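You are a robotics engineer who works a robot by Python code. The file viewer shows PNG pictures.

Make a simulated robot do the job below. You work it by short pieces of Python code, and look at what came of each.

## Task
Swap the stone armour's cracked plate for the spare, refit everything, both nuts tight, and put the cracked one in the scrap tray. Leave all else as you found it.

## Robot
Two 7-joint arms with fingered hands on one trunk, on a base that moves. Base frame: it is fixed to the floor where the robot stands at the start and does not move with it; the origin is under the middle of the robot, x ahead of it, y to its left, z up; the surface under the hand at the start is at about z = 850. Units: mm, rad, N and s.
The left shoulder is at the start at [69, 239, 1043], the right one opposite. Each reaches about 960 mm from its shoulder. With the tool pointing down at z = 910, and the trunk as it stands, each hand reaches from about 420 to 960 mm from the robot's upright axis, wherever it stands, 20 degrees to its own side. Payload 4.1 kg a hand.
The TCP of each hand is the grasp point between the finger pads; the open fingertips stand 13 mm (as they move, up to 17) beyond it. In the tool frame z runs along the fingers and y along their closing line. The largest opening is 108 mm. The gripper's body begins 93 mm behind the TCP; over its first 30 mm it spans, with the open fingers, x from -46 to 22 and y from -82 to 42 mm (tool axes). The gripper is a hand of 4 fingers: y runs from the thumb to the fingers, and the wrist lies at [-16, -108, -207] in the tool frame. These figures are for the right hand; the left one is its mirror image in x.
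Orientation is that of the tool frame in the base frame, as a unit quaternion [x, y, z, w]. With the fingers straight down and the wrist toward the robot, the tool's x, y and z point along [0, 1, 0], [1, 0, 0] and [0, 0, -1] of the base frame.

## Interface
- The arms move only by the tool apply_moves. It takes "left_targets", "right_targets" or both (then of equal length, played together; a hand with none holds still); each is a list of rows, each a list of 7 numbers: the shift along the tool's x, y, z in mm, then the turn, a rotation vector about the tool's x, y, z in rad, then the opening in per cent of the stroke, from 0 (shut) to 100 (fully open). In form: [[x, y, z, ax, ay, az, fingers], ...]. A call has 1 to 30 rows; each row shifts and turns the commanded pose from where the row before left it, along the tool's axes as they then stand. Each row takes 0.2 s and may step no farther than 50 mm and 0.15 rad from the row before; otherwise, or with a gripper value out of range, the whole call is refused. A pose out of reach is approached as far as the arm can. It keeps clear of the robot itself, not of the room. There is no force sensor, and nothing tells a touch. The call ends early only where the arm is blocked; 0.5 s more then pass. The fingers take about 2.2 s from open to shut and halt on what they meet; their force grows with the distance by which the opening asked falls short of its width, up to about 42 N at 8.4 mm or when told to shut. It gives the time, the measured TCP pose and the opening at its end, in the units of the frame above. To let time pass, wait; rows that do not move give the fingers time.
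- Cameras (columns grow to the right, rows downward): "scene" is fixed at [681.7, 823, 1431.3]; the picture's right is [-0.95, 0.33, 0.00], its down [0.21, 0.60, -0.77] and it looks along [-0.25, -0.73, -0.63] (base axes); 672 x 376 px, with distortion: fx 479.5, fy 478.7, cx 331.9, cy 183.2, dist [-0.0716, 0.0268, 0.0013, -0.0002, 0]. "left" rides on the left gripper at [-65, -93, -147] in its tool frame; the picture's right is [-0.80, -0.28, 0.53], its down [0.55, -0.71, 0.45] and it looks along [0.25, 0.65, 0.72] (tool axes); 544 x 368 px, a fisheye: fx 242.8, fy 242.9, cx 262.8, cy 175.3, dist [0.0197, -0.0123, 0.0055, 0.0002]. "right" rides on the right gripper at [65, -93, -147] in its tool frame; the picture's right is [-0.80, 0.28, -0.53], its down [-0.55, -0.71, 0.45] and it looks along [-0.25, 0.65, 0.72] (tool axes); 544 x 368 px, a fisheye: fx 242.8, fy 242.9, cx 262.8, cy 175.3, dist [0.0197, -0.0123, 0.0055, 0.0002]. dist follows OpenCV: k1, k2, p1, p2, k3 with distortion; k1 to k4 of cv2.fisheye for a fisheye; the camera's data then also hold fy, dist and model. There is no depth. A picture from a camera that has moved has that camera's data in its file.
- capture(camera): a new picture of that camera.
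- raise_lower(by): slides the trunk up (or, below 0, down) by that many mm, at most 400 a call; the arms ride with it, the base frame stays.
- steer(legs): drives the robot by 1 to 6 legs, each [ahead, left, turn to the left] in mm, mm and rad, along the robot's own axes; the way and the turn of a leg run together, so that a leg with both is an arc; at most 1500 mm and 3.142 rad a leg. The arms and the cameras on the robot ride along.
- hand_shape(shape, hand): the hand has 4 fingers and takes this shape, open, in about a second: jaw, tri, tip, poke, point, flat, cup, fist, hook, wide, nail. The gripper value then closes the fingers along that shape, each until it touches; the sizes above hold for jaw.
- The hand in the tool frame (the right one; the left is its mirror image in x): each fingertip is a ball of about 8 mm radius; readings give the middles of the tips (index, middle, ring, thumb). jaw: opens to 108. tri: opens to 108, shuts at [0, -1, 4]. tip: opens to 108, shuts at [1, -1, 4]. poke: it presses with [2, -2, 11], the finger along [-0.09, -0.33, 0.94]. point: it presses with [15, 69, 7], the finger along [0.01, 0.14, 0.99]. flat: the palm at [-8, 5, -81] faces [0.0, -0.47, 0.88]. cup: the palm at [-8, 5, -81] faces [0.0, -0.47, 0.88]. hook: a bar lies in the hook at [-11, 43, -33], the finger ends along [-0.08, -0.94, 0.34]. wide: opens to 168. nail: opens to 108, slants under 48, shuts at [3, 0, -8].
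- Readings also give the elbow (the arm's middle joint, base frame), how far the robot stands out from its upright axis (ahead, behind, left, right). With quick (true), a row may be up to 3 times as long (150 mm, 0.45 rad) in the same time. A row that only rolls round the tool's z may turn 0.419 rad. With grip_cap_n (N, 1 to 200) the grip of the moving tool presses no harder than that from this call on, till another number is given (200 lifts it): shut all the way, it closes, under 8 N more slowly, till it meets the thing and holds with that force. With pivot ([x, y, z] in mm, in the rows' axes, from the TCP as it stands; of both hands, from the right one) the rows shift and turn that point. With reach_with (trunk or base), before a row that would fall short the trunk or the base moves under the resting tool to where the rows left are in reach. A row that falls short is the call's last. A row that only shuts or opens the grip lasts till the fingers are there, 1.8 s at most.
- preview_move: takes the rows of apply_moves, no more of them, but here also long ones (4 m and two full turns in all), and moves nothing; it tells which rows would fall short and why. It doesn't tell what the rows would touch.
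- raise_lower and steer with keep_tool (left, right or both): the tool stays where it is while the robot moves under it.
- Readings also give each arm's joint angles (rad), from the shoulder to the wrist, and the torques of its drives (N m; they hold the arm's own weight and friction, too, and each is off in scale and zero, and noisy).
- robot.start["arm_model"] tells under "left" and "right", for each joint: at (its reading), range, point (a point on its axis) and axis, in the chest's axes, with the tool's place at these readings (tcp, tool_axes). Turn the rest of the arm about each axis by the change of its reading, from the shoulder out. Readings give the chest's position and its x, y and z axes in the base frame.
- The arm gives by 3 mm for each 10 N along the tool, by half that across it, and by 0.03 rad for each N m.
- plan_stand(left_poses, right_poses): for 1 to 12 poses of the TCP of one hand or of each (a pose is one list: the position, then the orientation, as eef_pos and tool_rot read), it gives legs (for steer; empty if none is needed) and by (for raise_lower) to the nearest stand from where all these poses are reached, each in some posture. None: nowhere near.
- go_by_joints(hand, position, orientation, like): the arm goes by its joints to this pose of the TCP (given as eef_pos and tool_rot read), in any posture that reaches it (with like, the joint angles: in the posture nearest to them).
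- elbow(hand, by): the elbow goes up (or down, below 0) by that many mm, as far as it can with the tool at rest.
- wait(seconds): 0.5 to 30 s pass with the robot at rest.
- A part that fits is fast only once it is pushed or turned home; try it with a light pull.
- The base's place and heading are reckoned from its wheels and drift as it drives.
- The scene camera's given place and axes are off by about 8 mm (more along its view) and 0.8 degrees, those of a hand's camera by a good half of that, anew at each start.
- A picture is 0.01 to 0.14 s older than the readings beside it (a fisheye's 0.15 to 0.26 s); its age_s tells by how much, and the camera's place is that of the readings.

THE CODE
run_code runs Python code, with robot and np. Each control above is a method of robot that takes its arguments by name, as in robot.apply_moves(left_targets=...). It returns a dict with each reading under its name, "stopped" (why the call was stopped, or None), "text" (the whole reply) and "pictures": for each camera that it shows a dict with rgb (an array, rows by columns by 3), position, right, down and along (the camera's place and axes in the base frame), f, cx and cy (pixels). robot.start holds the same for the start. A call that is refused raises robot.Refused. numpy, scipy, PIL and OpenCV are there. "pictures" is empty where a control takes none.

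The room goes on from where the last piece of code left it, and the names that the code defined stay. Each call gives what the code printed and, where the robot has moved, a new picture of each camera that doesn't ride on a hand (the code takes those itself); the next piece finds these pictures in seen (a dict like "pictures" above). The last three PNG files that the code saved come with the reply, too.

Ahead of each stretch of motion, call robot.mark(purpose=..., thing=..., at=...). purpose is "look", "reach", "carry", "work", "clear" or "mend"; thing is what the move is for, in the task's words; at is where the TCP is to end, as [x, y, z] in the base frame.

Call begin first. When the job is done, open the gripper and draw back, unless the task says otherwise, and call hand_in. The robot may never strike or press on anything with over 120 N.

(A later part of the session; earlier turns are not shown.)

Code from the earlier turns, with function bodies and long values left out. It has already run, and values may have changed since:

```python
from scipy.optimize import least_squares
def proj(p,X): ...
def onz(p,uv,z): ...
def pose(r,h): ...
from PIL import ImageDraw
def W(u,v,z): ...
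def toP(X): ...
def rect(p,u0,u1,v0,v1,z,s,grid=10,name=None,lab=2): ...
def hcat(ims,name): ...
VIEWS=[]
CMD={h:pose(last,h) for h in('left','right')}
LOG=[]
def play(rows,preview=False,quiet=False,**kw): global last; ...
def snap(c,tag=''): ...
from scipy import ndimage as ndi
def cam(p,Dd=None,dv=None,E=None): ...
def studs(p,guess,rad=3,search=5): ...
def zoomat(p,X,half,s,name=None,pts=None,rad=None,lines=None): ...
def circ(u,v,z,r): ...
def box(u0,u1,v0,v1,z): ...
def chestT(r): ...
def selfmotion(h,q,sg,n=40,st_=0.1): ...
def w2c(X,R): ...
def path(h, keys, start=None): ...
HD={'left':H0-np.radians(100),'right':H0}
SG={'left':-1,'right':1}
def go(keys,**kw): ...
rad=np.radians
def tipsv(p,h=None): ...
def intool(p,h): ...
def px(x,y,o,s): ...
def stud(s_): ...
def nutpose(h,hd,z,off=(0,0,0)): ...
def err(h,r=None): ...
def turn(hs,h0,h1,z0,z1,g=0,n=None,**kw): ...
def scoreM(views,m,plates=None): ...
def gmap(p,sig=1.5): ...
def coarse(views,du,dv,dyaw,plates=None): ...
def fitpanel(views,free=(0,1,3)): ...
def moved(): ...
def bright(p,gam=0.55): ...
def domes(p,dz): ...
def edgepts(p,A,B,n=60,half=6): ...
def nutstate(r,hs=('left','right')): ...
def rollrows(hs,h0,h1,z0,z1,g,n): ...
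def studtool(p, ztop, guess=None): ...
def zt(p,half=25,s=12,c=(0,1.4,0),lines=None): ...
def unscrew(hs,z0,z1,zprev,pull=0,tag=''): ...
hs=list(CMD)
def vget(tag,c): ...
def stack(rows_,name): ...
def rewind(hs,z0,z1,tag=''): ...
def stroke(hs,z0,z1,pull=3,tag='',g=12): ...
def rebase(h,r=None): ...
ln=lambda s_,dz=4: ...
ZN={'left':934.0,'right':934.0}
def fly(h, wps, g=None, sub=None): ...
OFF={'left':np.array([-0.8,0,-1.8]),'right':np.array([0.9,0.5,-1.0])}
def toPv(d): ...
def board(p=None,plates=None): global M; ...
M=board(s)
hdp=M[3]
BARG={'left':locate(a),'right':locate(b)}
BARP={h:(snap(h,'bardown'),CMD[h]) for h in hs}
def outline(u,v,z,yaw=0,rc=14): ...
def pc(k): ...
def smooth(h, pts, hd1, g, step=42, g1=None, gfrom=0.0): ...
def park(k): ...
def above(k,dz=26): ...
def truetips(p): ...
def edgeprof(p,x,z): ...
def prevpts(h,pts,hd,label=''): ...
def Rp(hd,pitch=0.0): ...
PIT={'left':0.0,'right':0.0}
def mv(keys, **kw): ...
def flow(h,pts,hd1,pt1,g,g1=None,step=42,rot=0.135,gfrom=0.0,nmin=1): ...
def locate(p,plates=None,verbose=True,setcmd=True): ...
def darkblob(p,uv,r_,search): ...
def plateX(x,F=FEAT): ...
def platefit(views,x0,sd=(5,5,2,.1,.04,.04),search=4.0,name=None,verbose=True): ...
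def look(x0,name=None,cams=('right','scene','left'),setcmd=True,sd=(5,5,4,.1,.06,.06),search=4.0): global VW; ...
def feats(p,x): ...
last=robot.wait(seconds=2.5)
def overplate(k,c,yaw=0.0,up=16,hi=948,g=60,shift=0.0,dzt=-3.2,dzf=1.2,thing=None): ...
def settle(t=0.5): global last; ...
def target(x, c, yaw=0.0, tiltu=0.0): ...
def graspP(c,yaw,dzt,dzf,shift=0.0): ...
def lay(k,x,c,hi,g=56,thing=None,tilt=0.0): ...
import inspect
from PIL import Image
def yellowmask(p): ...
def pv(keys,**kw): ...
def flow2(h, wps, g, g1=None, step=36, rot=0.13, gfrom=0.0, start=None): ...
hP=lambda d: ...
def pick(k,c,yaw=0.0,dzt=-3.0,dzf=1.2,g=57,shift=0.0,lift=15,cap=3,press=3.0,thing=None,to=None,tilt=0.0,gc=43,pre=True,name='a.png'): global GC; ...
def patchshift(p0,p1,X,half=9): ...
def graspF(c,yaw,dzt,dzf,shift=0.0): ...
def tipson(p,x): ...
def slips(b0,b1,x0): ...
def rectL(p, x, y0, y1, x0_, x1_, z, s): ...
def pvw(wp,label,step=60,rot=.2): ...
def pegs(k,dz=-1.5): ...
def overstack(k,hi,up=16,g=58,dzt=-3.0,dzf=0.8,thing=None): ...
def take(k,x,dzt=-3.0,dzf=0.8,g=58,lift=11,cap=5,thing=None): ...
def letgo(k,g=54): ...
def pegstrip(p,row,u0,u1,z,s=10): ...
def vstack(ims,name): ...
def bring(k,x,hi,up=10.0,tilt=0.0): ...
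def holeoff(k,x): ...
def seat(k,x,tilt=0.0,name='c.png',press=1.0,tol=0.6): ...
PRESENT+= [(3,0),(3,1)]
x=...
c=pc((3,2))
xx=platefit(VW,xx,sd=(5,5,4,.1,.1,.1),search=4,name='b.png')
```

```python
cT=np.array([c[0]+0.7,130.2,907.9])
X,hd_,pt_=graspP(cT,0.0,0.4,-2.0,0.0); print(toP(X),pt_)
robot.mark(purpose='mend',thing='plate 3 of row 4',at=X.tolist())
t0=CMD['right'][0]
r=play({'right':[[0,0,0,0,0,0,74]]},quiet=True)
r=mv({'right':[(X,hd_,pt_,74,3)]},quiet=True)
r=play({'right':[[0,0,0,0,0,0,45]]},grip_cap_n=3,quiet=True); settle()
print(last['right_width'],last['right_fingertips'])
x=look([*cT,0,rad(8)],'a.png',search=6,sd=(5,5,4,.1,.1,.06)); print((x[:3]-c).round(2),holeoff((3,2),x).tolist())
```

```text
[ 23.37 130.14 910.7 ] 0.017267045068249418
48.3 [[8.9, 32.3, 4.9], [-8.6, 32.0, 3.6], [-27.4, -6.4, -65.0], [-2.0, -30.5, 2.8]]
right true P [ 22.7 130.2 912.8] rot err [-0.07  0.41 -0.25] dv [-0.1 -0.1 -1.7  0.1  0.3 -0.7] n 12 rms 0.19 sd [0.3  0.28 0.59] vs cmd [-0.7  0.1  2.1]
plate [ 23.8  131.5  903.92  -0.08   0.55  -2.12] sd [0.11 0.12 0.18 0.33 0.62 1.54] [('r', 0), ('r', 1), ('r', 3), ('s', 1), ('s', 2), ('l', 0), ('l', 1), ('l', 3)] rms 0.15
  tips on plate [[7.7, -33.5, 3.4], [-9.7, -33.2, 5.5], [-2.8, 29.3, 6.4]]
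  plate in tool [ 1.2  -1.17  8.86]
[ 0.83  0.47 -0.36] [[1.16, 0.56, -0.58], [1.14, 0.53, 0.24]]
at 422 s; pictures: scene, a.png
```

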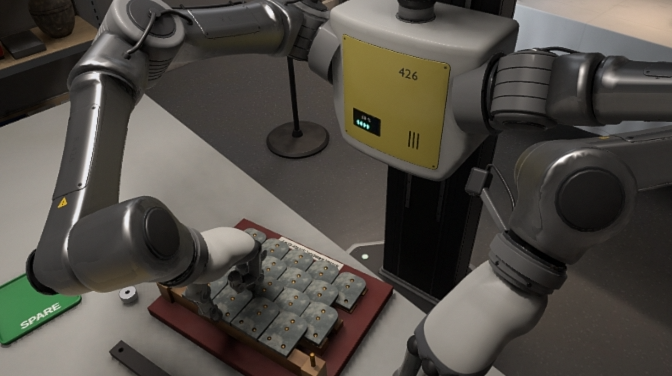

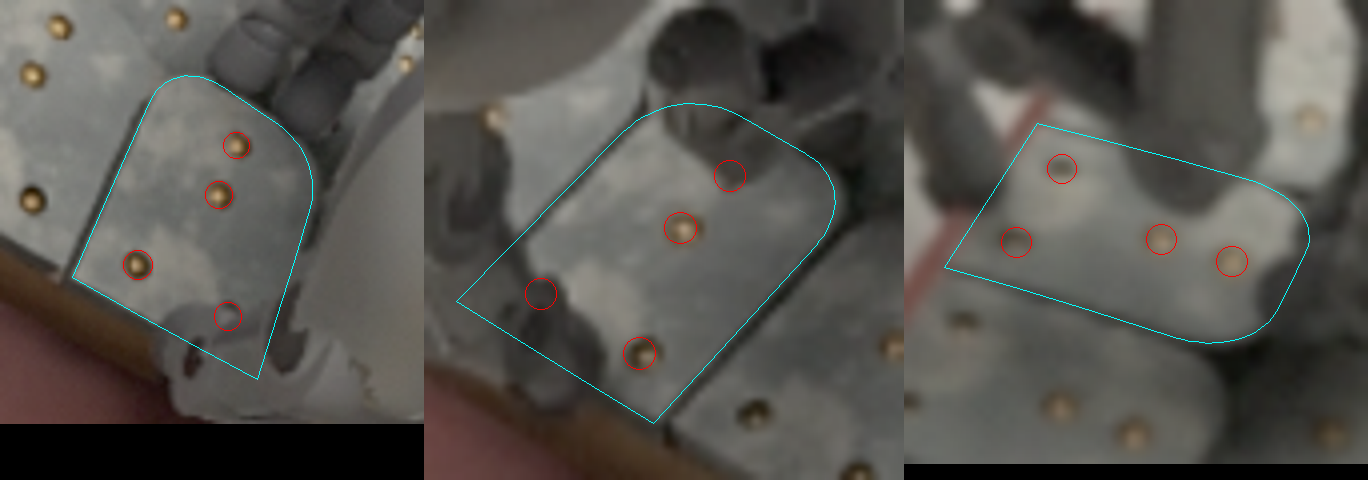

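```python
print(BARP); print(BARG); print(np.degrees(hdp-M[3]), HD, np.degrees(HD['left']-M[3]))
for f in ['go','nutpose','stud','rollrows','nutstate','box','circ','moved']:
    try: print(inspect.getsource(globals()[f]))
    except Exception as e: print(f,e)
print(OFF,ZN,SG,hs)
for r_ in LOG:
    if 176<r_['time']<200: print(r_['time'],toP(np.array(r_['left_eef_pos'])).round(1),r_['left_width'],toP(np.array(r_['right_eef_pos'])).round(1),r_['right_width'])
```

```text
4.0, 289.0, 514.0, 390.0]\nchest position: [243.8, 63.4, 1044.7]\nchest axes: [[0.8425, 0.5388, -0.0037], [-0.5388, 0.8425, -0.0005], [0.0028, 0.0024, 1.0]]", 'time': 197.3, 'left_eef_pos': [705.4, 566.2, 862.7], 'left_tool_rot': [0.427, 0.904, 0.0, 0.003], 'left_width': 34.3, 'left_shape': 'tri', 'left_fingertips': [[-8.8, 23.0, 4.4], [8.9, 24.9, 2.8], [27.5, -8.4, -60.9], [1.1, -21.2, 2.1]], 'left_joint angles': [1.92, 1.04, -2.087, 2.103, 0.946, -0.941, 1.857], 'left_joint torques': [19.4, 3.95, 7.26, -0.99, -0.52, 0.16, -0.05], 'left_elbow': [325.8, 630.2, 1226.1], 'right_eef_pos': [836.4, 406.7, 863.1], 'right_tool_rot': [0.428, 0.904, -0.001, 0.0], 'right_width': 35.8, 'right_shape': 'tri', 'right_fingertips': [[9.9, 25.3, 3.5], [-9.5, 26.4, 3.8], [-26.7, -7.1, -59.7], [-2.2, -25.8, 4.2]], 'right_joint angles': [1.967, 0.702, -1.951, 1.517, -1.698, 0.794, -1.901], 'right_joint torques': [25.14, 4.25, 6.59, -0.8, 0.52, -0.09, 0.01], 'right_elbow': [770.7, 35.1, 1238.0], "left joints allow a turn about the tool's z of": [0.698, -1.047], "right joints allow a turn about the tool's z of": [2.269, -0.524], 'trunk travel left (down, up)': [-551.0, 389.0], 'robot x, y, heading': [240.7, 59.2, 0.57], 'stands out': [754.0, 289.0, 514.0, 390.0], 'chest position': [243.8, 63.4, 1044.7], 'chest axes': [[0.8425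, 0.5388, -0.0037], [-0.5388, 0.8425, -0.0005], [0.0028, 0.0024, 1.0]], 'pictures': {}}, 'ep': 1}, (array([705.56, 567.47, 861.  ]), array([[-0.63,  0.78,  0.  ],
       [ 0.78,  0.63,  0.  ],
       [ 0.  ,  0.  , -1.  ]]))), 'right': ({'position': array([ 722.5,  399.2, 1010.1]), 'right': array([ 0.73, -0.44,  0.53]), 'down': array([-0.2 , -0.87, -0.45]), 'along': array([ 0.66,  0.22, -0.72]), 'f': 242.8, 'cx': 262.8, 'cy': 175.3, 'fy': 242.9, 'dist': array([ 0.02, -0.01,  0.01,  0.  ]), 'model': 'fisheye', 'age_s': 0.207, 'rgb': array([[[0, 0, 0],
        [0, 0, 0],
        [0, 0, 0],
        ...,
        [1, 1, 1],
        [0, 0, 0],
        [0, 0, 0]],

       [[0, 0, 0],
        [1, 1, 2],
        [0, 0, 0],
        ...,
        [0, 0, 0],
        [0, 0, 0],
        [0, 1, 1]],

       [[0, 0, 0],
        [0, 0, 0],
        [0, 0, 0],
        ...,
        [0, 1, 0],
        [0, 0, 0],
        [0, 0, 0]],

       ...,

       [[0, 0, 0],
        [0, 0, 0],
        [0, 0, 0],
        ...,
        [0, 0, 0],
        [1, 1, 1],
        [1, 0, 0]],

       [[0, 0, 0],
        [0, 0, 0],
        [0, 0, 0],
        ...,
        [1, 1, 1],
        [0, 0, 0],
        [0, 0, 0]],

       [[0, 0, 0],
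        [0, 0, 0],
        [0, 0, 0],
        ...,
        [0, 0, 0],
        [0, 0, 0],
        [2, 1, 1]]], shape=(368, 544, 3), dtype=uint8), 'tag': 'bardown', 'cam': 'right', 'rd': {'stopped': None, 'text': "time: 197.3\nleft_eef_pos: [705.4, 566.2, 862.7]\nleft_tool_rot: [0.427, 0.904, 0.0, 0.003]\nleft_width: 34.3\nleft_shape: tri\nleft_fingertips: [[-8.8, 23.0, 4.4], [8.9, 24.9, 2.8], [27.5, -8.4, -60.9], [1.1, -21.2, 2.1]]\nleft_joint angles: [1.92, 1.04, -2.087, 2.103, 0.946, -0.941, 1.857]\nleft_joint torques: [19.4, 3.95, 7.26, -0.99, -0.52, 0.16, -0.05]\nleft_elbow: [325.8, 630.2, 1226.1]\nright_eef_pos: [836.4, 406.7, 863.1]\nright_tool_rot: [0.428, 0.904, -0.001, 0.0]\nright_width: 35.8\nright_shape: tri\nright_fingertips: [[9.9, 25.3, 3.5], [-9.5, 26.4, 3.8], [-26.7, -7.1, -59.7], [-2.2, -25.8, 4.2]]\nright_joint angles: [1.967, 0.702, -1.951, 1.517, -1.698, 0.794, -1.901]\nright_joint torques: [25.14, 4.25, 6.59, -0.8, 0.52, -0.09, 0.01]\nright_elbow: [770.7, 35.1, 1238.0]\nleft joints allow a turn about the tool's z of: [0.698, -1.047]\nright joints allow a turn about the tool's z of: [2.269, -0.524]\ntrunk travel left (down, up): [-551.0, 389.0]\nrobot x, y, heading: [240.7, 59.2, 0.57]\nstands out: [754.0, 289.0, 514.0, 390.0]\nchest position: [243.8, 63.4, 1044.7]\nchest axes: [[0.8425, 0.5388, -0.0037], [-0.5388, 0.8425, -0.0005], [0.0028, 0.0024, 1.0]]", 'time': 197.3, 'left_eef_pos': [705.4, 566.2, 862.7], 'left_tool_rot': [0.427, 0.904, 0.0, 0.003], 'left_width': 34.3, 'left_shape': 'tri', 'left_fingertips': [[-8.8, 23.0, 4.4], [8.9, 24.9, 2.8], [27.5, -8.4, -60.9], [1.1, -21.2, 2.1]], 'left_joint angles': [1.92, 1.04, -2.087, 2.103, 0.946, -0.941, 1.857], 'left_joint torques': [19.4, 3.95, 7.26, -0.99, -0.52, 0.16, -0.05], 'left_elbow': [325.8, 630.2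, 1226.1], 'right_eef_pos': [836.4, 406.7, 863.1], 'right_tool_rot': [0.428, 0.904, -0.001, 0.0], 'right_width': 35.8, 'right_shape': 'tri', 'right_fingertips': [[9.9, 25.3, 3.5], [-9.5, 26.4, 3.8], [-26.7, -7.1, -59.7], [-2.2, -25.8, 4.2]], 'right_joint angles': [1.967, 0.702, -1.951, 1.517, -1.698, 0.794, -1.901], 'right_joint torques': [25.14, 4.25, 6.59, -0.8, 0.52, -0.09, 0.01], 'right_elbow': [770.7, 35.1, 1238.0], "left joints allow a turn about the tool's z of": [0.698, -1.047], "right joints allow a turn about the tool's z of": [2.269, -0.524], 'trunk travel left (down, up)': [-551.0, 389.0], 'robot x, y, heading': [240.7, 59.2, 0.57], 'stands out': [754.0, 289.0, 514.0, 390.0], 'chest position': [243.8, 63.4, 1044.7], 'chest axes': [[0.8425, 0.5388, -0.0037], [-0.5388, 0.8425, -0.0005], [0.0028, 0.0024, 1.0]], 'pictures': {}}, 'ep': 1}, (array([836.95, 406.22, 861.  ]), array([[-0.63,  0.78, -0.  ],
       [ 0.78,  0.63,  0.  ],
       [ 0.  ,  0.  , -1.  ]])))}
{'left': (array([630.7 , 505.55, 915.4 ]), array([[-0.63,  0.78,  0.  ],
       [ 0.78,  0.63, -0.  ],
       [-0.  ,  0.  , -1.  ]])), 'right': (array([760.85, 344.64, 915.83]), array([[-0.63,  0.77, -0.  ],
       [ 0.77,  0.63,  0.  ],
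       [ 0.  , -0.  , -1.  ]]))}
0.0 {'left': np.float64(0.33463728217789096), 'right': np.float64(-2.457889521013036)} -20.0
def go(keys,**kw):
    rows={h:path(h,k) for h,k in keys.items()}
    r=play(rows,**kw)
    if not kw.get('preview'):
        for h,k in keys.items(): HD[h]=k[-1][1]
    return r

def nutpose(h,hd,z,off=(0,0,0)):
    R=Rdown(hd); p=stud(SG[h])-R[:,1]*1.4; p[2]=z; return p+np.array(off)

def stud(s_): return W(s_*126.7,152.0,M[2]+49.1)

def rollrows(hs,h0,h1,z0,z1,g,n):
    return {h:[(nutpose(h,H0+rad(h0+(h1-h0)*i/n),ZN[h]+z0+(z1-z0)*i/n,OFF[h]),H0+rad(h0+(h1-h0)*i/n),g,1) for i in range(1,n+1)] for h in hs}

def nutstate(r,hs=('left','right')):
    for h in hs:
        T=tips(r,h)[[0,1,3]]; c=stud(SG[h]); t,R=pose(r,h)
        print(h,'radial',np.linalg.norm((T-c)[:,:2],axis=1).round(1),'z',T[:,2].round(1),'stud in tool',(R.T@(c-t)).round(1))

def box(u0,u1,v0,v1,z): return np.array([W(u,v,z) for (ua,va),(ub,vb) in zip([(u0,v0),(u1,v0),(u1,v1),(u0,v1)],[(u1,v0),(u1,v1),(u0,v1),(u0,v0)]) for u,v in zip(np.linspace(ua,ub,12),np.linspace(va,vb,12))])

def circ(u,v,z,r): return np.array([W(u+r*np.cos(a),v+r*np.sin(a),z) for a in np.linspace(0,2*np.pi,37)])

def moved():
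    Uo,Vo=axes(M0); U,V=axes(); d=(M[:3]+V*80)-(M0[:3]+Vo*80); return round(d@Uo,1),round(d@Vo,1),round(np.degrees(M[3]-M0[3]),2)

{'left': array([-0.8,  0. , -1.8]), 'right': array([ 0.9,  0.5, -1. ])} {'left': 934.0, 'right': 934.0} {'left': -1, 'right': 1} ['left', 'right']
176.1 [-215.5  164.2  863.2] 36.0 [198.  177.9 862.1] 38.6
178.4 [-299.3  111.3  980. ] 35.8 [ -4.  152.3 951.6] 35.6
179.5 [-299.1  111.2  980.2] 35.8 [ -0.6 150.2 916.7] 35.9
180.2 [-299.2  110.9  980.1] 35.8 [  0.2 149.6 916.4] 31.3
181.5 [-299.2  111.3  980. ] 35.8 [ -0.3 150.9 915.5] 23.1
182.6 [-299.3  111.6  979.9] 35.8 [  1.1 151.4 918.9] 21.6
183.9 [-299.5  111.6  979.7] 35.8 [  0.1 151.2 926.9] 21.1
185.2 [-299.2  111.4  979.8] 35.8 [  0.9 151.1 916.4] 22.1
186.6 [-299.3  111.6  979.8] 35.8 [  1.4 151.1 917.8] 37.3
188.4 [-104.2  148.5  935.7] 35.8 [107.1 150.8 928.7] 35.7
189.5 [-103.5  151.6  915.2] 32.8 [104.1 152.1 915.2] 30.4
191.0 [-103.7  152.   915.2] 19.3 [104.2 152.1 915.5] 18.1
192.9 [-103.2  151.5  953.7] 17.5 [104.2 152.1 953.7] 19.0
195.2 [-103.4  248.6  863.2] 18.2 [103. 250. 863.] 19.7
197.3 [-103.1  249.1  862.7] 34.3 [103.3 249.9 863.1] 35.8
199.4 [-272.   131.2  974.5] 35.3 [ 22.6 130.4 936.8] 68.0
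at 422 s; pictures: none, as the robot has not moved
```

```python
PRESENT+=[(3,2),(3,3)]
locate(VW[2],setcmd=True)
robot.mark(purpose='clear',thing='plate 3 of row 4',at=(CMD['right'][0]+[0,0,30]).tolist())
r=play({'right':[[0,0,0,0,0,0,55]]},quiet=True)
t0=CMD['right'][0]
kr=flow2('right',[(t0+[0,0,34],HD['right'],PIT['right']),(W(70,150,958),hP(-100),0),(W(100,235,940),hP(-25),0),(W(104,250,915),hP(0),0),(W(104,250,884),hP(0),0)],55,32,step=46,rot=.145,gfrom=.3)
n=len(kr)
kl=flow2('left',[(W(-200,200,965),hP(-10),0),(W(-104,250,925),hP(0),0),(W(-104,250,884),hP(0),0)],33,32,step=36)
kl=[(CMD['left'][0],HD['left'],0.0,33,1)]*(n-len(kl))+kl
t=pv({'left':kl,'right':kr}); print(n,t)
if 'every row' in t and n<=30:
    robot.mark(purpose='reach',thing='clamp bar',at=W(104,250,863).tolist())
    r=mv({'left':kl,'right':kr}); settle()
    b=snap('right','bar8'); l=snap('left','bar8'); a=snap('scene','bar8')
    for p in (l,b): locate(p,setcmd=False)
    hcat([rect(cam(l),-160,-20,215,285,860.5,6),rect(cam(b),20,160,215,285,860.5,6)],'a.png')
    hcat([Image.fromarray(p['rgb']).resize((816,552),Image.LANCZOS) for p in (l,b)],'b.png')
```

```text
left true P [-271.9  131.7  973.6] rot err [ 0.2  -0.15  0.05] dv [ 0.5 -1.1 -0.6  0.3 -0.2 -0.1] n 24 rms 0.17 sd [0.4  0.27 0.64] vs cmd [ 0.1 -1.1  0.5]
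24 every row is in reach
t=428.5 left: P[-102.   244.6  884.1] hd 0.0 err [-2.9 -5.   0.1] [-0.32  0.4   0.  ] w 34.3 elbow [ 326.  622. 1244.] q [1.983, 1.051, -2.094, 2.114, 1.026, -0.934, 1.812] stop None
    tips [[-9.0, 24.7, 3.7], [9.3, 25.1, 3.8]] [2.7, -26.8, 3.0] tau [21.94, 4.32, 8.45, -2.63, -1.1, -0.06, 0.08]
t=428.5 right: P[104.1 253.4 884.1] hd 0.5 err [2.7 2.1 0.1] [ 0.17 -0.71  0.52] w 35.8 elbow [ 776.   22. 1228.] q [1.944, 0.735, -1.862, 1.513, -1.71, 0.862, -1.948] stop None
    tips [[8.8, 25.6, 3.6], [-10.0, 24.9, 4.2]] [-2.5, -26.0, 2.6] tau [27.64, 5.68, 8.66, -1.61, 0.47, -0.3, 0.02]
too few rivets 2
too few rivets 0
at 429 s; pictures: scene, a.png, b.png
```

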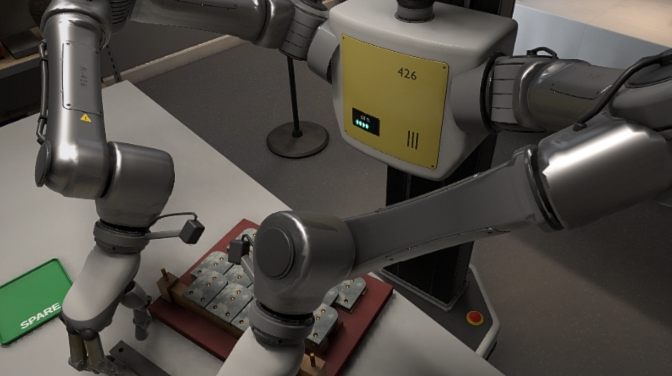

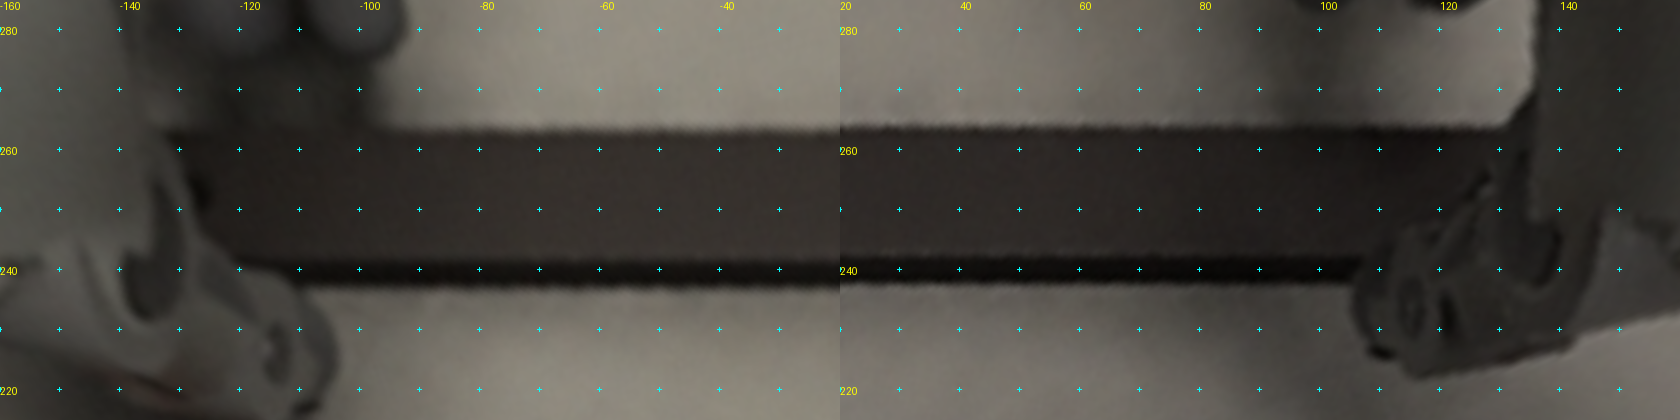

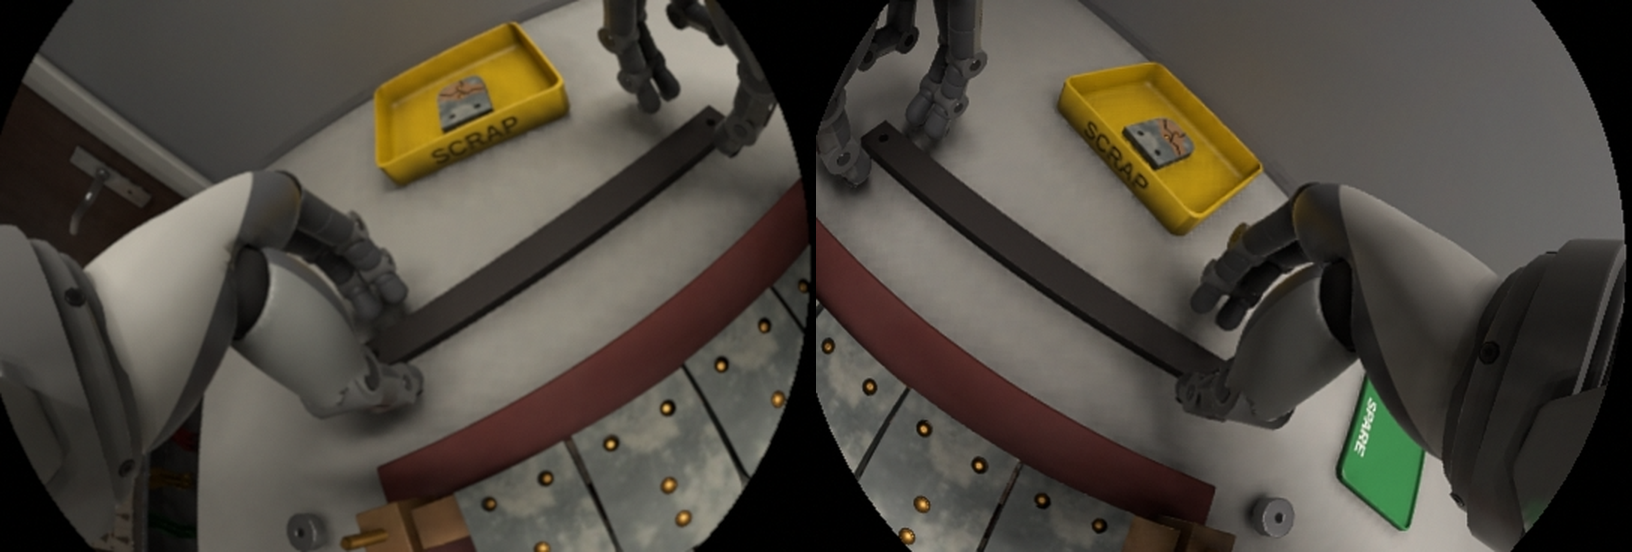

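```python
for h in hs: CMD[h]=pose(last,h)
G={'left':W(-104,251.7,862.0),'right':W(104,252.2,862.0)}
r=mv({h:[(G[h]+[0,0,8],hP(0),0,32,2),(G[h],hP(0),0,32,2)] for h in hs})
r=play({h:[[0,0,0,0,0,0,11]] for h in hs},grip_cap_n=9); settle()
b0=snap('right','bar9'); l0=snap('left','bar9'); a0=snap('scene','bar9')
robot.mark(purpose='carry',thing='clamp bar',at=W(104,152,918).tolist())
r=mv({h:[(G[h]+[0,0,5],hP(0),0,11,2),(G[h]+[0,0,12],hP(0),0,11,1)] for h in hs}); settle()
b1=snap('right','bar9'); l1=snap('left','bar9'); a1=snap('scene','bar9')
for p0,p1,s_ in ((l0,l1,1),(b0,b1,-1)):
    print(p0['cam'],'far hole',patchshift(p0,p1,W(s_*127,252,860.5),6),'edge',patchshift(p0,p1,W(-s_*80,263,860.5),6))
hcat([zoomat(bright(p,.5),W(s_*100,252,862),60,4) for p,s_ in ((l0,-1),(l1,-1),(b0,1),(b1,1))],'a.png')
hcat([zoomat(bright(p,.5),W(s_*115,252,862),36,6) for p,s_ in ((b0,-1),(b1,-1),(l0,1),(l1,1))],'b.png')
```

```text
t=430.2 left: P[-104.3  254.4  862. ] hd -0.1 err [1.9 2.  0. ] [-0.11  0.31 -0.1 ] w 34.2 elbow [ 334.  626. 1230.] q [1.932, 1.033, -2.094, 2.087, 0.969, -0.927, 1.834] stop None
    tips [[-9.0, 24.7, 3.7], [9.3, 25.1, 3.8]] [2.7, -26.8, 3.0] tau [21.16, 4.46, 8.07, -1.86, -1.07, -0.15, 0.11]
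t=430.2 right: P[103.2 252.9 864.1] hd 0.0 err [0.  1.1 2.1] [ 0. -0.  0.] w 35.8 elbow [ 781.   27. 1219.] q [1.916, 0.716, -1.871, 1.508, -1.737, 0.852, -1.916] stop None
    tips [[8.8, 25.6, 3.6], [-10.0, 24.9, 4.2]] [-2.5, -26.0, 2.6] tau [27.12, 5.81, 8.16, -0.8, 0.42, -0.27, 0.15]
t=431.5 left: P[-103.4  255.4  863.4] hd -0.1 err [3.2 1.9 1.4] [-0.21  0.35 -0.1 ] w 18.3 elbow [ 327.  626. 1231.] q [1.93, 1.033, -2.094, 2.086, 0.97, -0.925, 1.833] stop None
    tips [[-9.3, 15.9, 4.2], [9.9, 16.8, 4.3]] [0.8, -16.8, 3.1] tau [21.68, 4.72, 7.71, -2.12, -0.87, -0.11, 0.04]
t=431.5 right: P[103.2 252.9 864. ] hd 0.0 err [0.  1.1 2. ] [ 0. -0.  0.] w 19.7 elbow [ 781.   27. 1219.] q [1.916, 0.716, -1.871, 1.508, -1.735, 0.852, -1.916] stop None
    tips [[8.6, 16.0, 4.5], [-9.0, 15.3, 4.1]] [0.1, -17.9, 3.4] tau [28.0, 5.37, 7.17, -0.55, 0.56, 0.11, 0.02]
t=433.1 left: P[-104.8  254.4  874.7] hd 0.0 err [1.6 2.4 0.7] [-0.01  0.26  0.  ] w 19.0 elbow [ 322.  625. 1237.] q [1.951, 1.044, -2.087, 2.091, 1.0, -0.932, 1.81] stop None
    tips [[-9.3, 15.9, 4.2], [10.5, 16.7, 3.9]] [0.6, -17.5, 3.1] tau [22.18, 3.62, 8.96, -2.77, -1.1, 0.17, 0.12]
t=433.1 right: P[102.1 253.2 875.8] hd -0.1 err [-0.5  2.1  1.8] [-0.16  0.2  -0.1 ] w 18.1 elbow [ 777.   26. 1227.] q [1.929, 0.724, -1.861, 1.506, -1.714, 0.866, -1.937] stop None
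    tips [[8.6, 16.0, 4.5], [-9.0, 15.3, 4.1]] [0.1, -17.9, 3.4] tau [27.87, 5.15, 9.01, -1.68, 0.63, -0.54, 0.07]
left far hole (array([-1.25,  0.25]), -0.43932709788392643, 0.9691856503486633) edge (array([ 3.  , -1.75]), -1.7145104152701895, 0.9962108135223389)
right far hole (array([-1.,  0.]), 0.13096828292315713, 0.9878191947937012) edge (array([-0.25,  0.  ]), -0.27008242105632224, 0.9941722750663757)
at 434 s; pictures: scene, a.png, b.png
```

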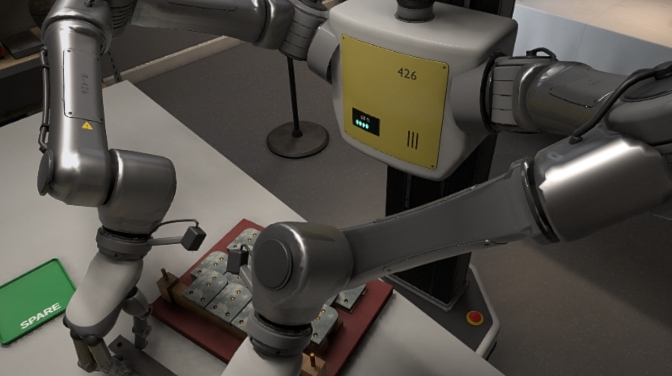

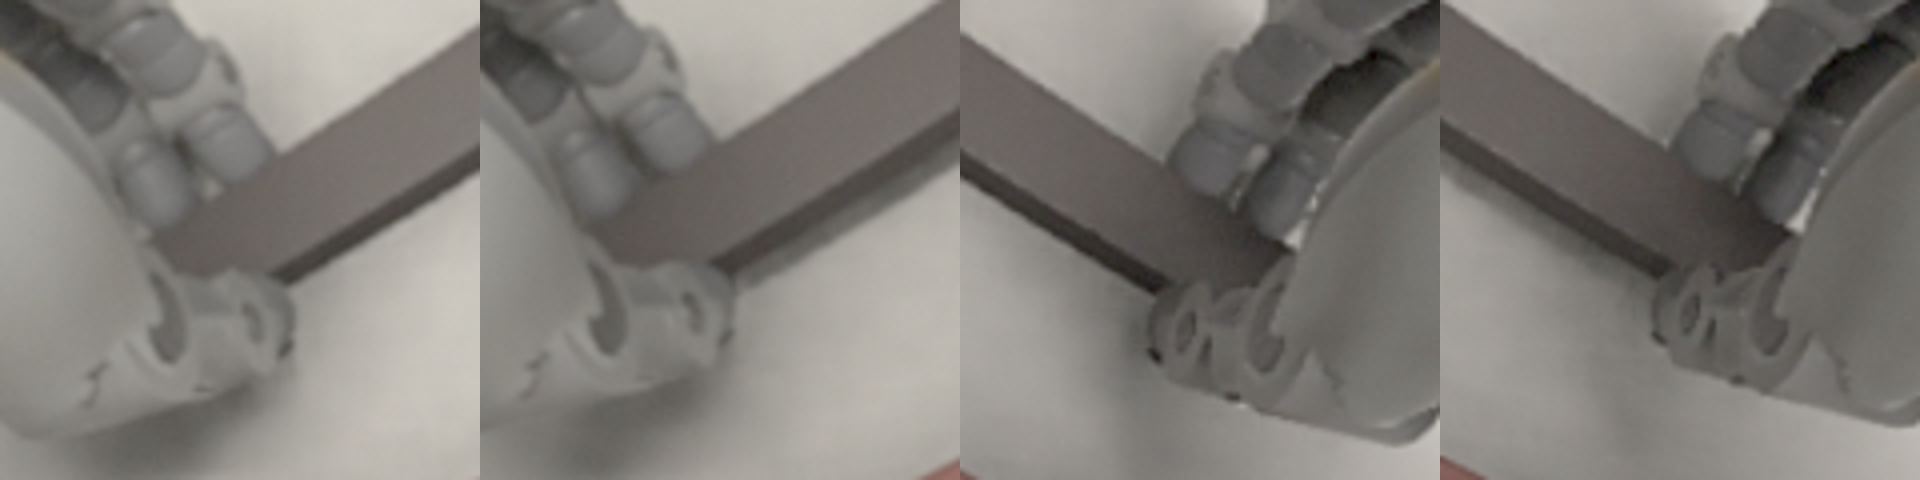

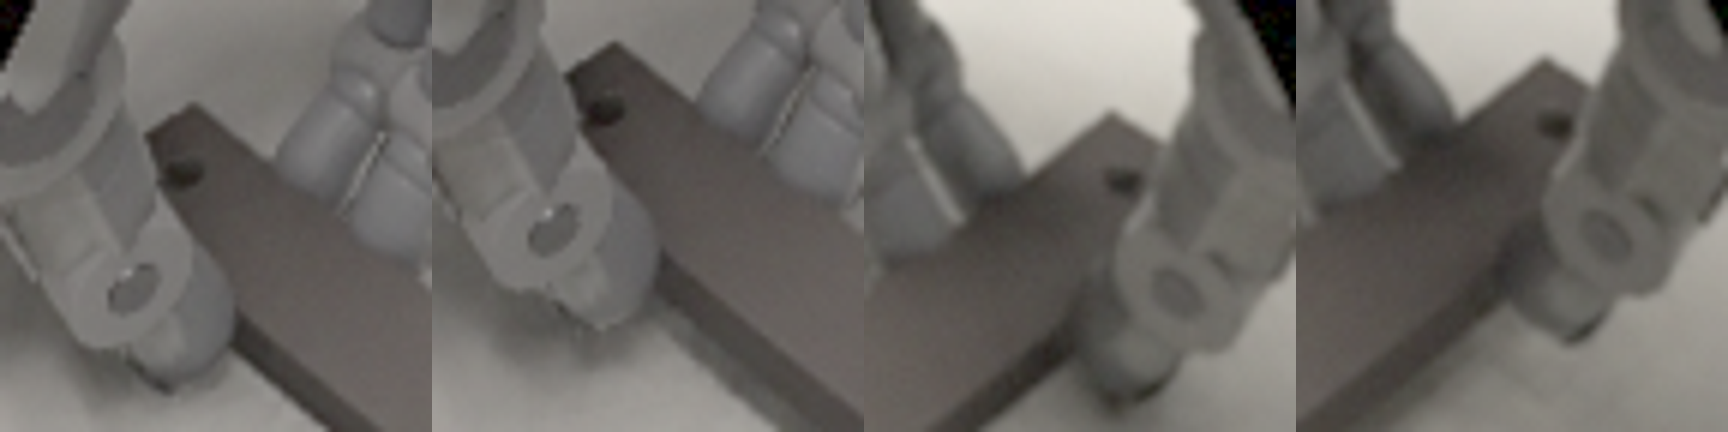

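```python
T={'left':W(-104,152,949.5),'right':W(104,152,949.5)}
kk={h:flow2(h,[(W(SG[h]*104,245,925),hP(0),0),(W(SG[h]*104,190,956),hP(0),0),(T[h],hP(0),0)],11,step=34) for h in hs}
n=max(len(v) for v in kk.values()); print({h:len(v) for h,v in kk.items()})
if len(kk['left'])!=len(kk['right']):
    kk['left']=[(W(*(toP(k_[0])*[-1,1,1])),*k_[1:]) for k_ in kk['right']]
t=pv(kk); print(t)
if 'every row' in t:
    r=mv(kk); settle()
    b2=snap('right','bar10'); l2=snap('left','bar10'); a2=snap('scene','bar10')
    for p in (l2,b2): locate(p,setcmd=True)
    S=np.array([W(-126.7,152,929),W(126.7,152,929)])
    hcat([zoomat(bright(p,.5),W(s_*120,152,935),hf,sc,pts=np.vstack([S,S+[0,0,18]]),rad=3) for p,s_,hf,sc in ((b2,-1,36,6),(a2,-1,27,8),(l2,1,36,6),(a2,1,27,8))],'a.png')
    hcat([rect(cam(bright(l2,.5)),-150,-40,125,180,947,7),rect(cam(bright(b2,.5)),40,150,125,180,947,7)],'b.png')
```

```text
{'left': 6, 'right': 6}
every row is in reach
t=435.3 left: P[-103.8  152.4  952.2] hd -0.1 err [0.4 0.1 2.7] [-0.05 -0.1  -0.1 ] w 18.6 elbow [ 264.  614. 1292.] q [2.18, 1.18, -2.063, 2.4, 1.136, -1.075, 1.874] stop None
    tips [[-9.3, 15.9, 4.2], [10.5, 16.7, 3.9]] [0.6, -17.5, 3.1] tau [17.01, 1.02, 7.8, -3.52, -1.27, -0.21, 0.06]
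t=435.3 right: P[102.6 150.4 950.6] hd 0.0 err [-2.2  0.1  1.1] [ 0.05 -0.15  0.  ] w 17.8 elbow [ 755.  -39. 1289.] q [2.114, 0.888, -1.827, 1.84, -1.681, 0.99, -1.789] stop None
    tips [[8.6, 16.0, 4.5], [-9.0, 15.3, 4.1]] [-0.7, -19.0, 3.0] tau [23.34, 4.1, 8.23, -1.65, 0.45, 0.06, 0.07]
left true P [-102.6  153.5  952.5] rot err [-0.2   0.55 -0.03] dv [ 1.6 -0.5  0.6  0.4  0.5  0.1] n 26 rms 0.36 sd [0.24 0.21 0.51] vs cmd [1.4 1.5 3. ]
right true P [103.9 152.8 949.3] rot err [-0.32  0.27 -0.06] dv [ 2.5  0.5 -1.1  0.2  0.3  0. ] n 24 rms 0.34 sd [0.26 0.22 0.49] vs cmd [-0.1  0.8 -0.2]
at 436 s; pictures: scene, a.png, b.png
```

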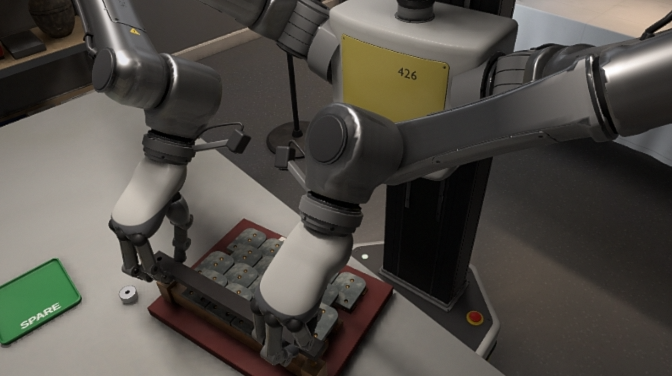

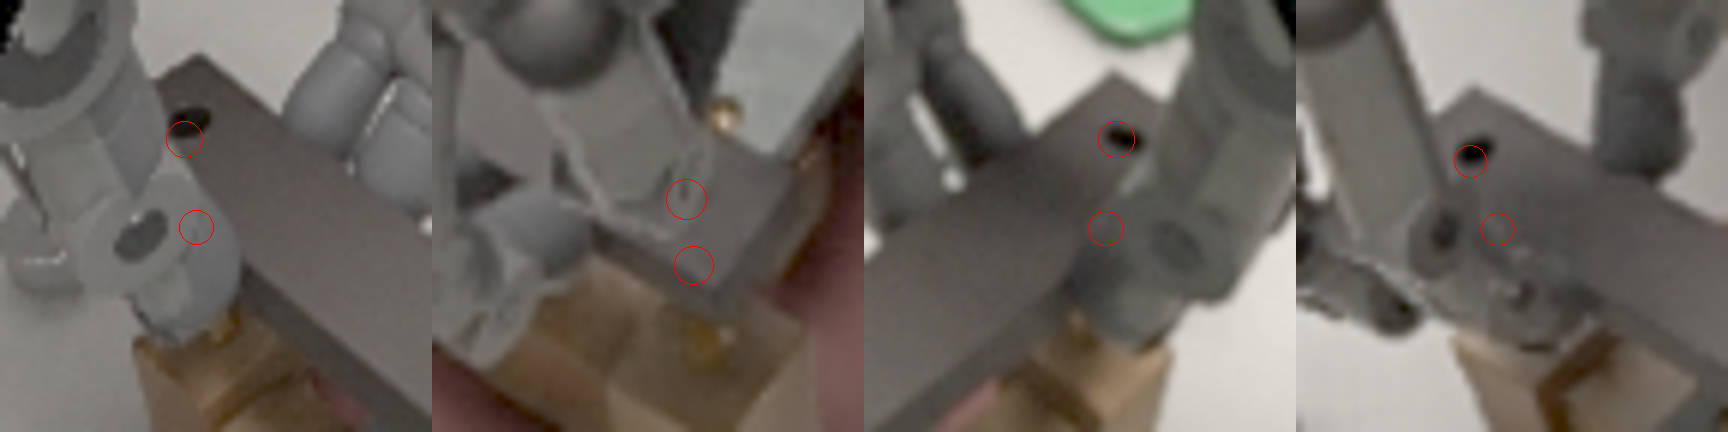

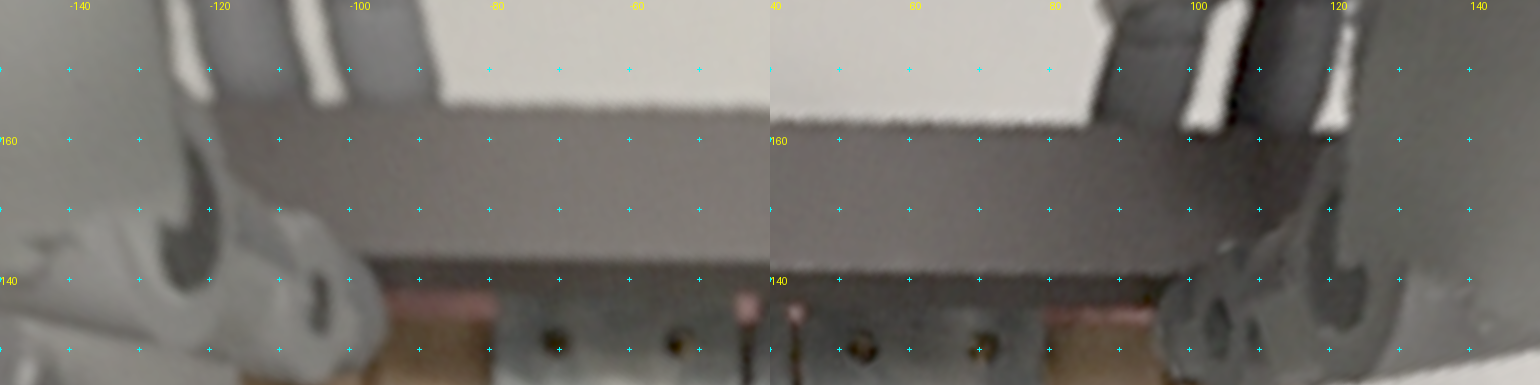

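```python
def holeuv(p,X,search=5):
    q=cam(p); uv=proj(q,X)[0]; g=p['rgb'].astype(float).mean(2); sc_=q['f']/np.linalg.norm(X-q['position'])
    m=int(9*sc_)+3; xi,yi=np.round(uv).astype(int); sub=g[yi-m:yi+m+1,xi-m:xi+m+1]; yy,xx=np.mgrid[yi-m:yi+m+1,xi-m:xi+m+1]
    sm=ndi.gaussian_filter(sub,1.0); sm2=sm.copy(); sm2[np.hypot(xx-uv[0],yy-uv[1])>search*sc_]=1e9; k=np.unravel_index(sm2.argmin(),sm.shape); cx,cy=xx[k],yy[k]
    for it in range(3):
        d=np.hypot(xx-cx,yy-cy); bg=np.percentile(sub[(d>4.6*sc_)&(d<6*sc_)],30); lo=sub[d<2*sc_].min(); w=np.clip((bg-sub)/(bg-lo)-.25,0,.5)*(d<4.8*sc_); cx,cy=(w*xx).sum()/w.sum(),(w*yy).sum()/w.sum()
    return np.array([cx,cy])
def barfit(l,b,a,z0,name='a.png'):
    x0=np.array([0,152,z0,152,z0]) # u shift, vL,zL,vR,zR
    Hs=lambda x:(W(x[0]-126.7,x[1],x[2]),W(x[0]+126.7,x[3],x[4]))
    x=x0.astype(float)
    for it in range(2):
        L,R_=Hs(x); ob=[(b,0,holeuv(b,L)),(l,1,holeuv(l,R_)),(a,1,holeuv(a,R_))]
        f=lambda x: np.r_[np.concatenate([(proj(cam(p),Hs(x)[j])[0]-uv)/.3 for p,j,uv in ob]),(x-x0)/5]
        s_=least_squares(f,x); x=s_.x
    print('bar',x.round(2),'res',s_.fun[:6].round(1),'sd',np.sqrt(np.diag(np.linalg.inv(s_.jac.T@s_.jac))).round(2))
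    L,R_=Hs(x); e=(R_-L)/253.4; n_=np.cross([0,0,1],e); mid=(L+R_)/2
    ol=np.array([mid+e*s+n_*t for s,t in [(s,-11) for s in np.linspace(-140,140,40)]+[(s,11) for s in np.linspace(140,-140,40)]+[(-140,-11)]])
    hcat([zoomat(bright(p,.5),X,hf,sc,pts=np.array([L,R_]),rad=4,lines=[ol]) for p,X,hf,sc in ((b,L,30,7),(a,L,21,10),(l,R_,30,7),(a,R_,21,10))],name)
    return x
xb=barfit(l2,b2,a2,948)
print(toP(CMD['left'][0]),toP(CMD['right'][0]))
xb0=barfit(VIEWS[136],VIEWS[137],VIEWS[138],953,'b.png')
print([toP(VIEWS[i]['tool'][0]).round(1) for i in (136,137) if VIEWS[i].get('tool') is not None])
```

```text
bar [ -0.12 153.23 949.45 150.56 948.13] res [-0.   0.   0.1 -0.1  0.1  0.1] sd [0.49 0.43 0.61 0.26 0.48]
[-102.56  153.48  952.53] [103.93 152.8  949.33]
bar [  0.75 151.41 953.14 151.71 954.74] res [0. 0. 0. 0. 0. 0.] sd [0.48 0.43 0.61 0.26 0.46]
[array([-103.2,  153.3,  952.6]), array([104. , 151.8, 954. ])]
at 436 s; pictures: a.png, b.png
```

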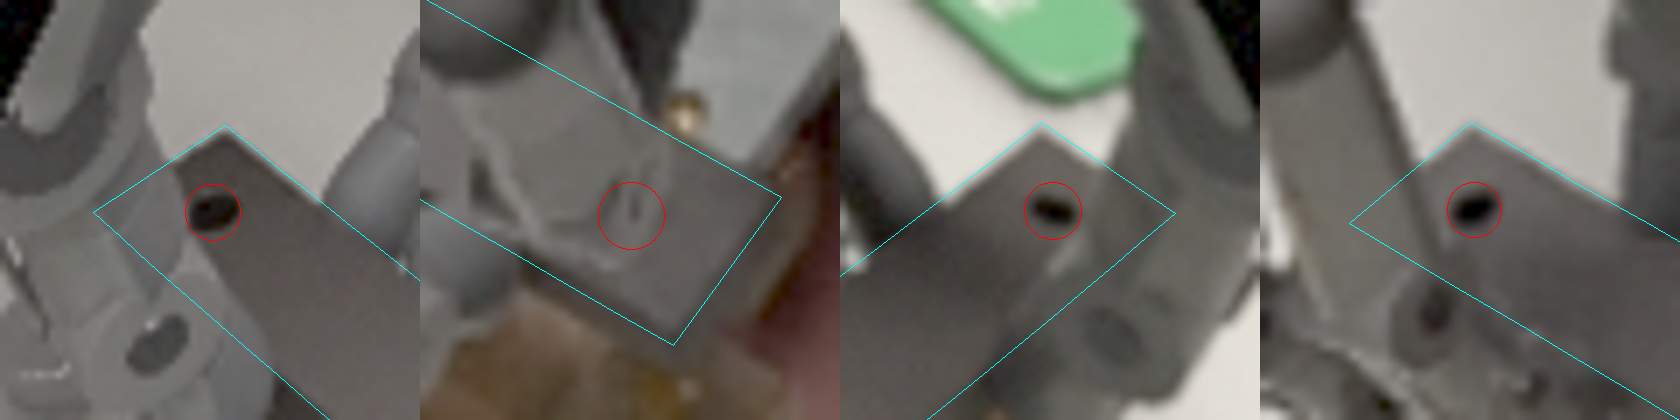

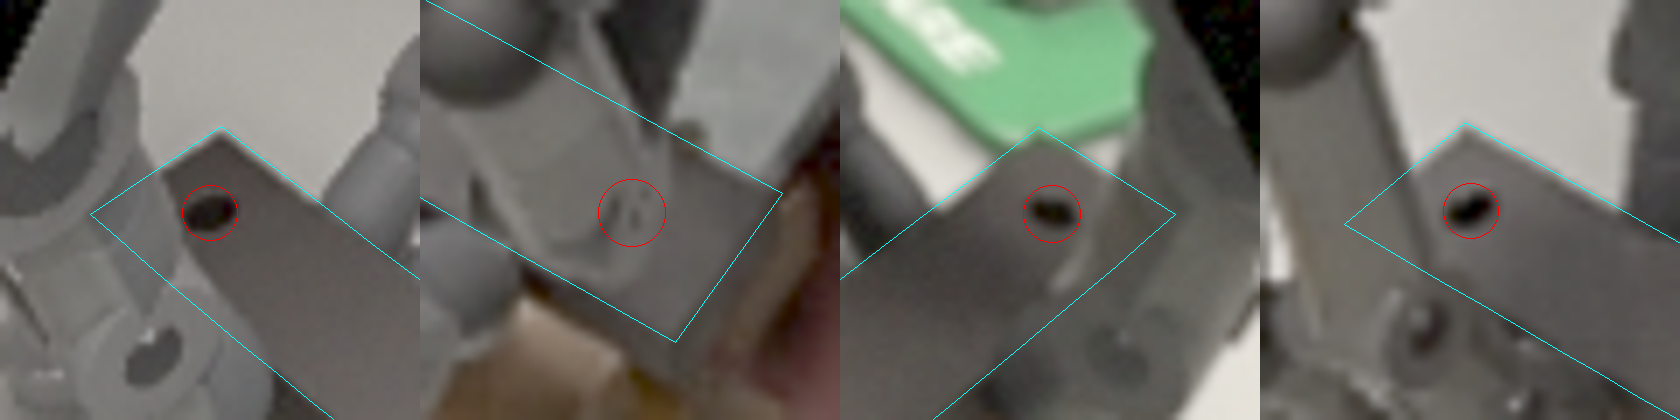

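```python
def studim(p,s_,z=927,sc=12):
    im=rect(cam(bright(p,.6)),s_*126.7-14,s_*126.7+14,138,166,z,sc,grid=0); d=ImageDraw.Draw(im); m=14*sc-.5
    d.ellipse([m-3*sc,m-3*sc,m+3*sc,m+3*sc],outline=(255,0,0))
    q=cam(p); B=toP(onz(q,proj(q,W(s_*126.7,152,904.5)),z)[0]); a_,b_=(B[0]-s_*126.7+14)*sc,(166-B[1])*sc
    d.line([m,m,a_,b_],fill=(0,255,255)); d.text((2,2),p['cam']+p['tag'],fill=(255,255,0)); return im
iS=[i for i,p in enumerate(VIEWS) if p['cam']=='scene' and p['tag']=='tip'][-1]
iL=[i for i,p in enumerate(VIEWS) if p['cam']=='left' and p['tag']=='tray'][-1]
iR=[i for i,p in enumerate(VIEWS) if p['cam']=='right' and p.get('tool') is not None and i>285]
print([(i,toP(VIEWS[i]['tool'][0]).round().tolist()) for i in iR])
row1=[studim(VIEWS[iS],-1),studim(VIEWS[iL],-1),studim(VIEWS[298],-1),studim(VIEWS[304],-1)]
row2=[studim(VIEWS[iS],1),studim(VIEWS[298],1),studim(VIEWS[313],1),studim(VIEWS[292],1)]
hcat(row1,'a.png'); hcat(row2,'b.png')
```

```text
[(286, [-47.0, 94.0, 906.0]), (289, [-47.0, 94.0, 898.0]), (292, [66.0, 136.0, 941.0]), (295, [68.0, 138.0, 934.0]), (298, [-0.0, 91.0, 908.0]), (301, [-2.0, 93.0, 907.0]), (304, [-1.0, 91.0, 898.0]), (307, [-94.0, 98.0, 934.0]), (310, [-95.0, 97.0, 927.0]), (313, [-24.0, 132.0, 915.0]), (316, [-24.0, 132.0, 914.0]), (319, [-25.0, 130.0, 906.0]), (322, [-25.0, 130.0, 905.0]), (325, [-25.0, 130.0, 905.0]), (328, [-20.0, 130.0, 923.0]), (331, [-95.0, 95.0, 925.0]), (334, [-93.0, 95.0, 924.0]), (337, [-67.0, 133.0, 915.0]), (340, [-68.0, 131.0, 915.0]), (343, [-67.0, 131.0, 912.0]), (346, [-68.0, 131.0, 907.0]), (349, [69.0, 132.0, 931.0]), (352, [68.0, 133.0, 924.0]), (355, [23.0, 132.0, 917.0]), (358, [23.0, 129.0, 915.0]), (361, [23.0, 130.0, 913.0]), (373, [104.0, 153.0, 949.0])]
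at 436 s; pictures: a.png, b.png
```

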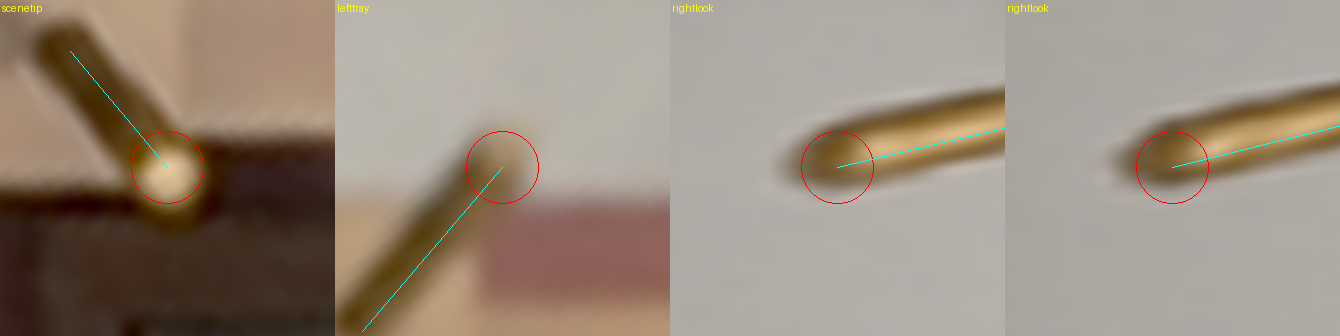

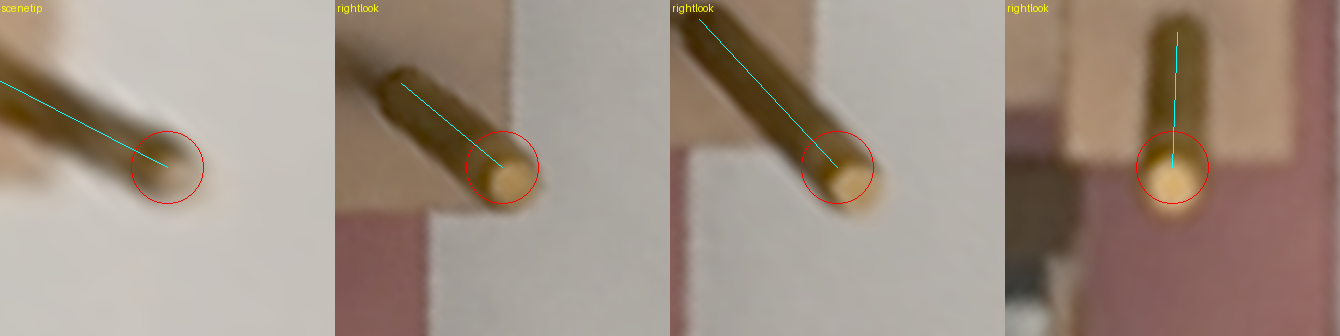

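```python
def barmove(xb,ztop,vL=152.3,vR=152.0,n=2,extra=0.0):
    dL=np.array([-xb[0],vL-xb[1],ztop-xb[2]]); dR=np.array([-xb[0],vR-xb[3],ztop-xb[4]]); f=(126.7-103.3)/253.4
    d={'left':dL*(1-f)+dR*f,'right':dR*(1-f)+dL*f}
    return {h:W(*(toP(CMD[h][0])+d[h]-[0,0,extra])) for h in hs}
T=barmove(xb,941.0)
r=mv({h:[(T[h],hP(0),0,11,3)] for h in hs}); settle()
b2=snap('right','bar11'); l2=snap('left','bar11'); a2=snap('scene','bar11')
for p in (l2,b2): locate(p,setcmd=True)
xb=barfit(l2,b2,a2,941)
```

```text
t=436.9 left: P[-103.3  153.   942.4] hd -0.1 err [-0.4  0.8 -1.8] [-0.4  -0.32 -0.1 ] w 18.1 elbow [ 264.  616. 1284.] q [2.152, 1.18, -2.066, 2.405, 1.1, -1.072, 1.895] stop None
    tips [[-9.3, 15.9, 4.2], [8.9, 16.3, 3.7]] [0.6, -17.5, 3.1] tau [17.79, 2.29, 8.01, -2.47, -1.21, -0.23, -0.01]
t=436.9 right: P[102.7 154.3 943.4] hd 0.0 err [-0.7  1.2  1.3] [-0.4  -0.32  0.  ] w 17.5 elbow [ 755.  -31. 1288.] q [2.107, 0.876, -1.831, 1.838, -1.696, 0.991, -1.778] stop None
    tips [[9.7, 15.9, 4.7], [-9.0, 15.3, 4.1]] [-0.7, -19.0, 3.0] tau [24.4, 4.74, 8.01, -1.56, 0.25, 0.01, 0.09]
left true P [-103.3  153.4  943. ] rot err [ 0.03  0.14 -0.04] dv [0.5 0.1 0.8 0.5 0.4 0.1] n 26 rms 0.39 sd [0.21 0.18 0.5 ] vs cmd [-0.9  0.6 -1.2]
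right true P [103.1 154.6 943.1] rot err [-0.01 -0.67 -0.13] dv [ 0.6 -0.2 -0.5 -0.2 -0.  -0.1] n 22 rms 0.34 sd [0.21 0.19 0.46] vs cmd [-1.   0.6  1. ]
bar [  0.04 152.45 939.67 152.9  941.  ] res [-0.  -0.  -0.1  0.1 -0.1 -0.2] sd [0.49 0.43 0.62 0.26 0.47]
at 437 s; pictures: scene, a.png
```

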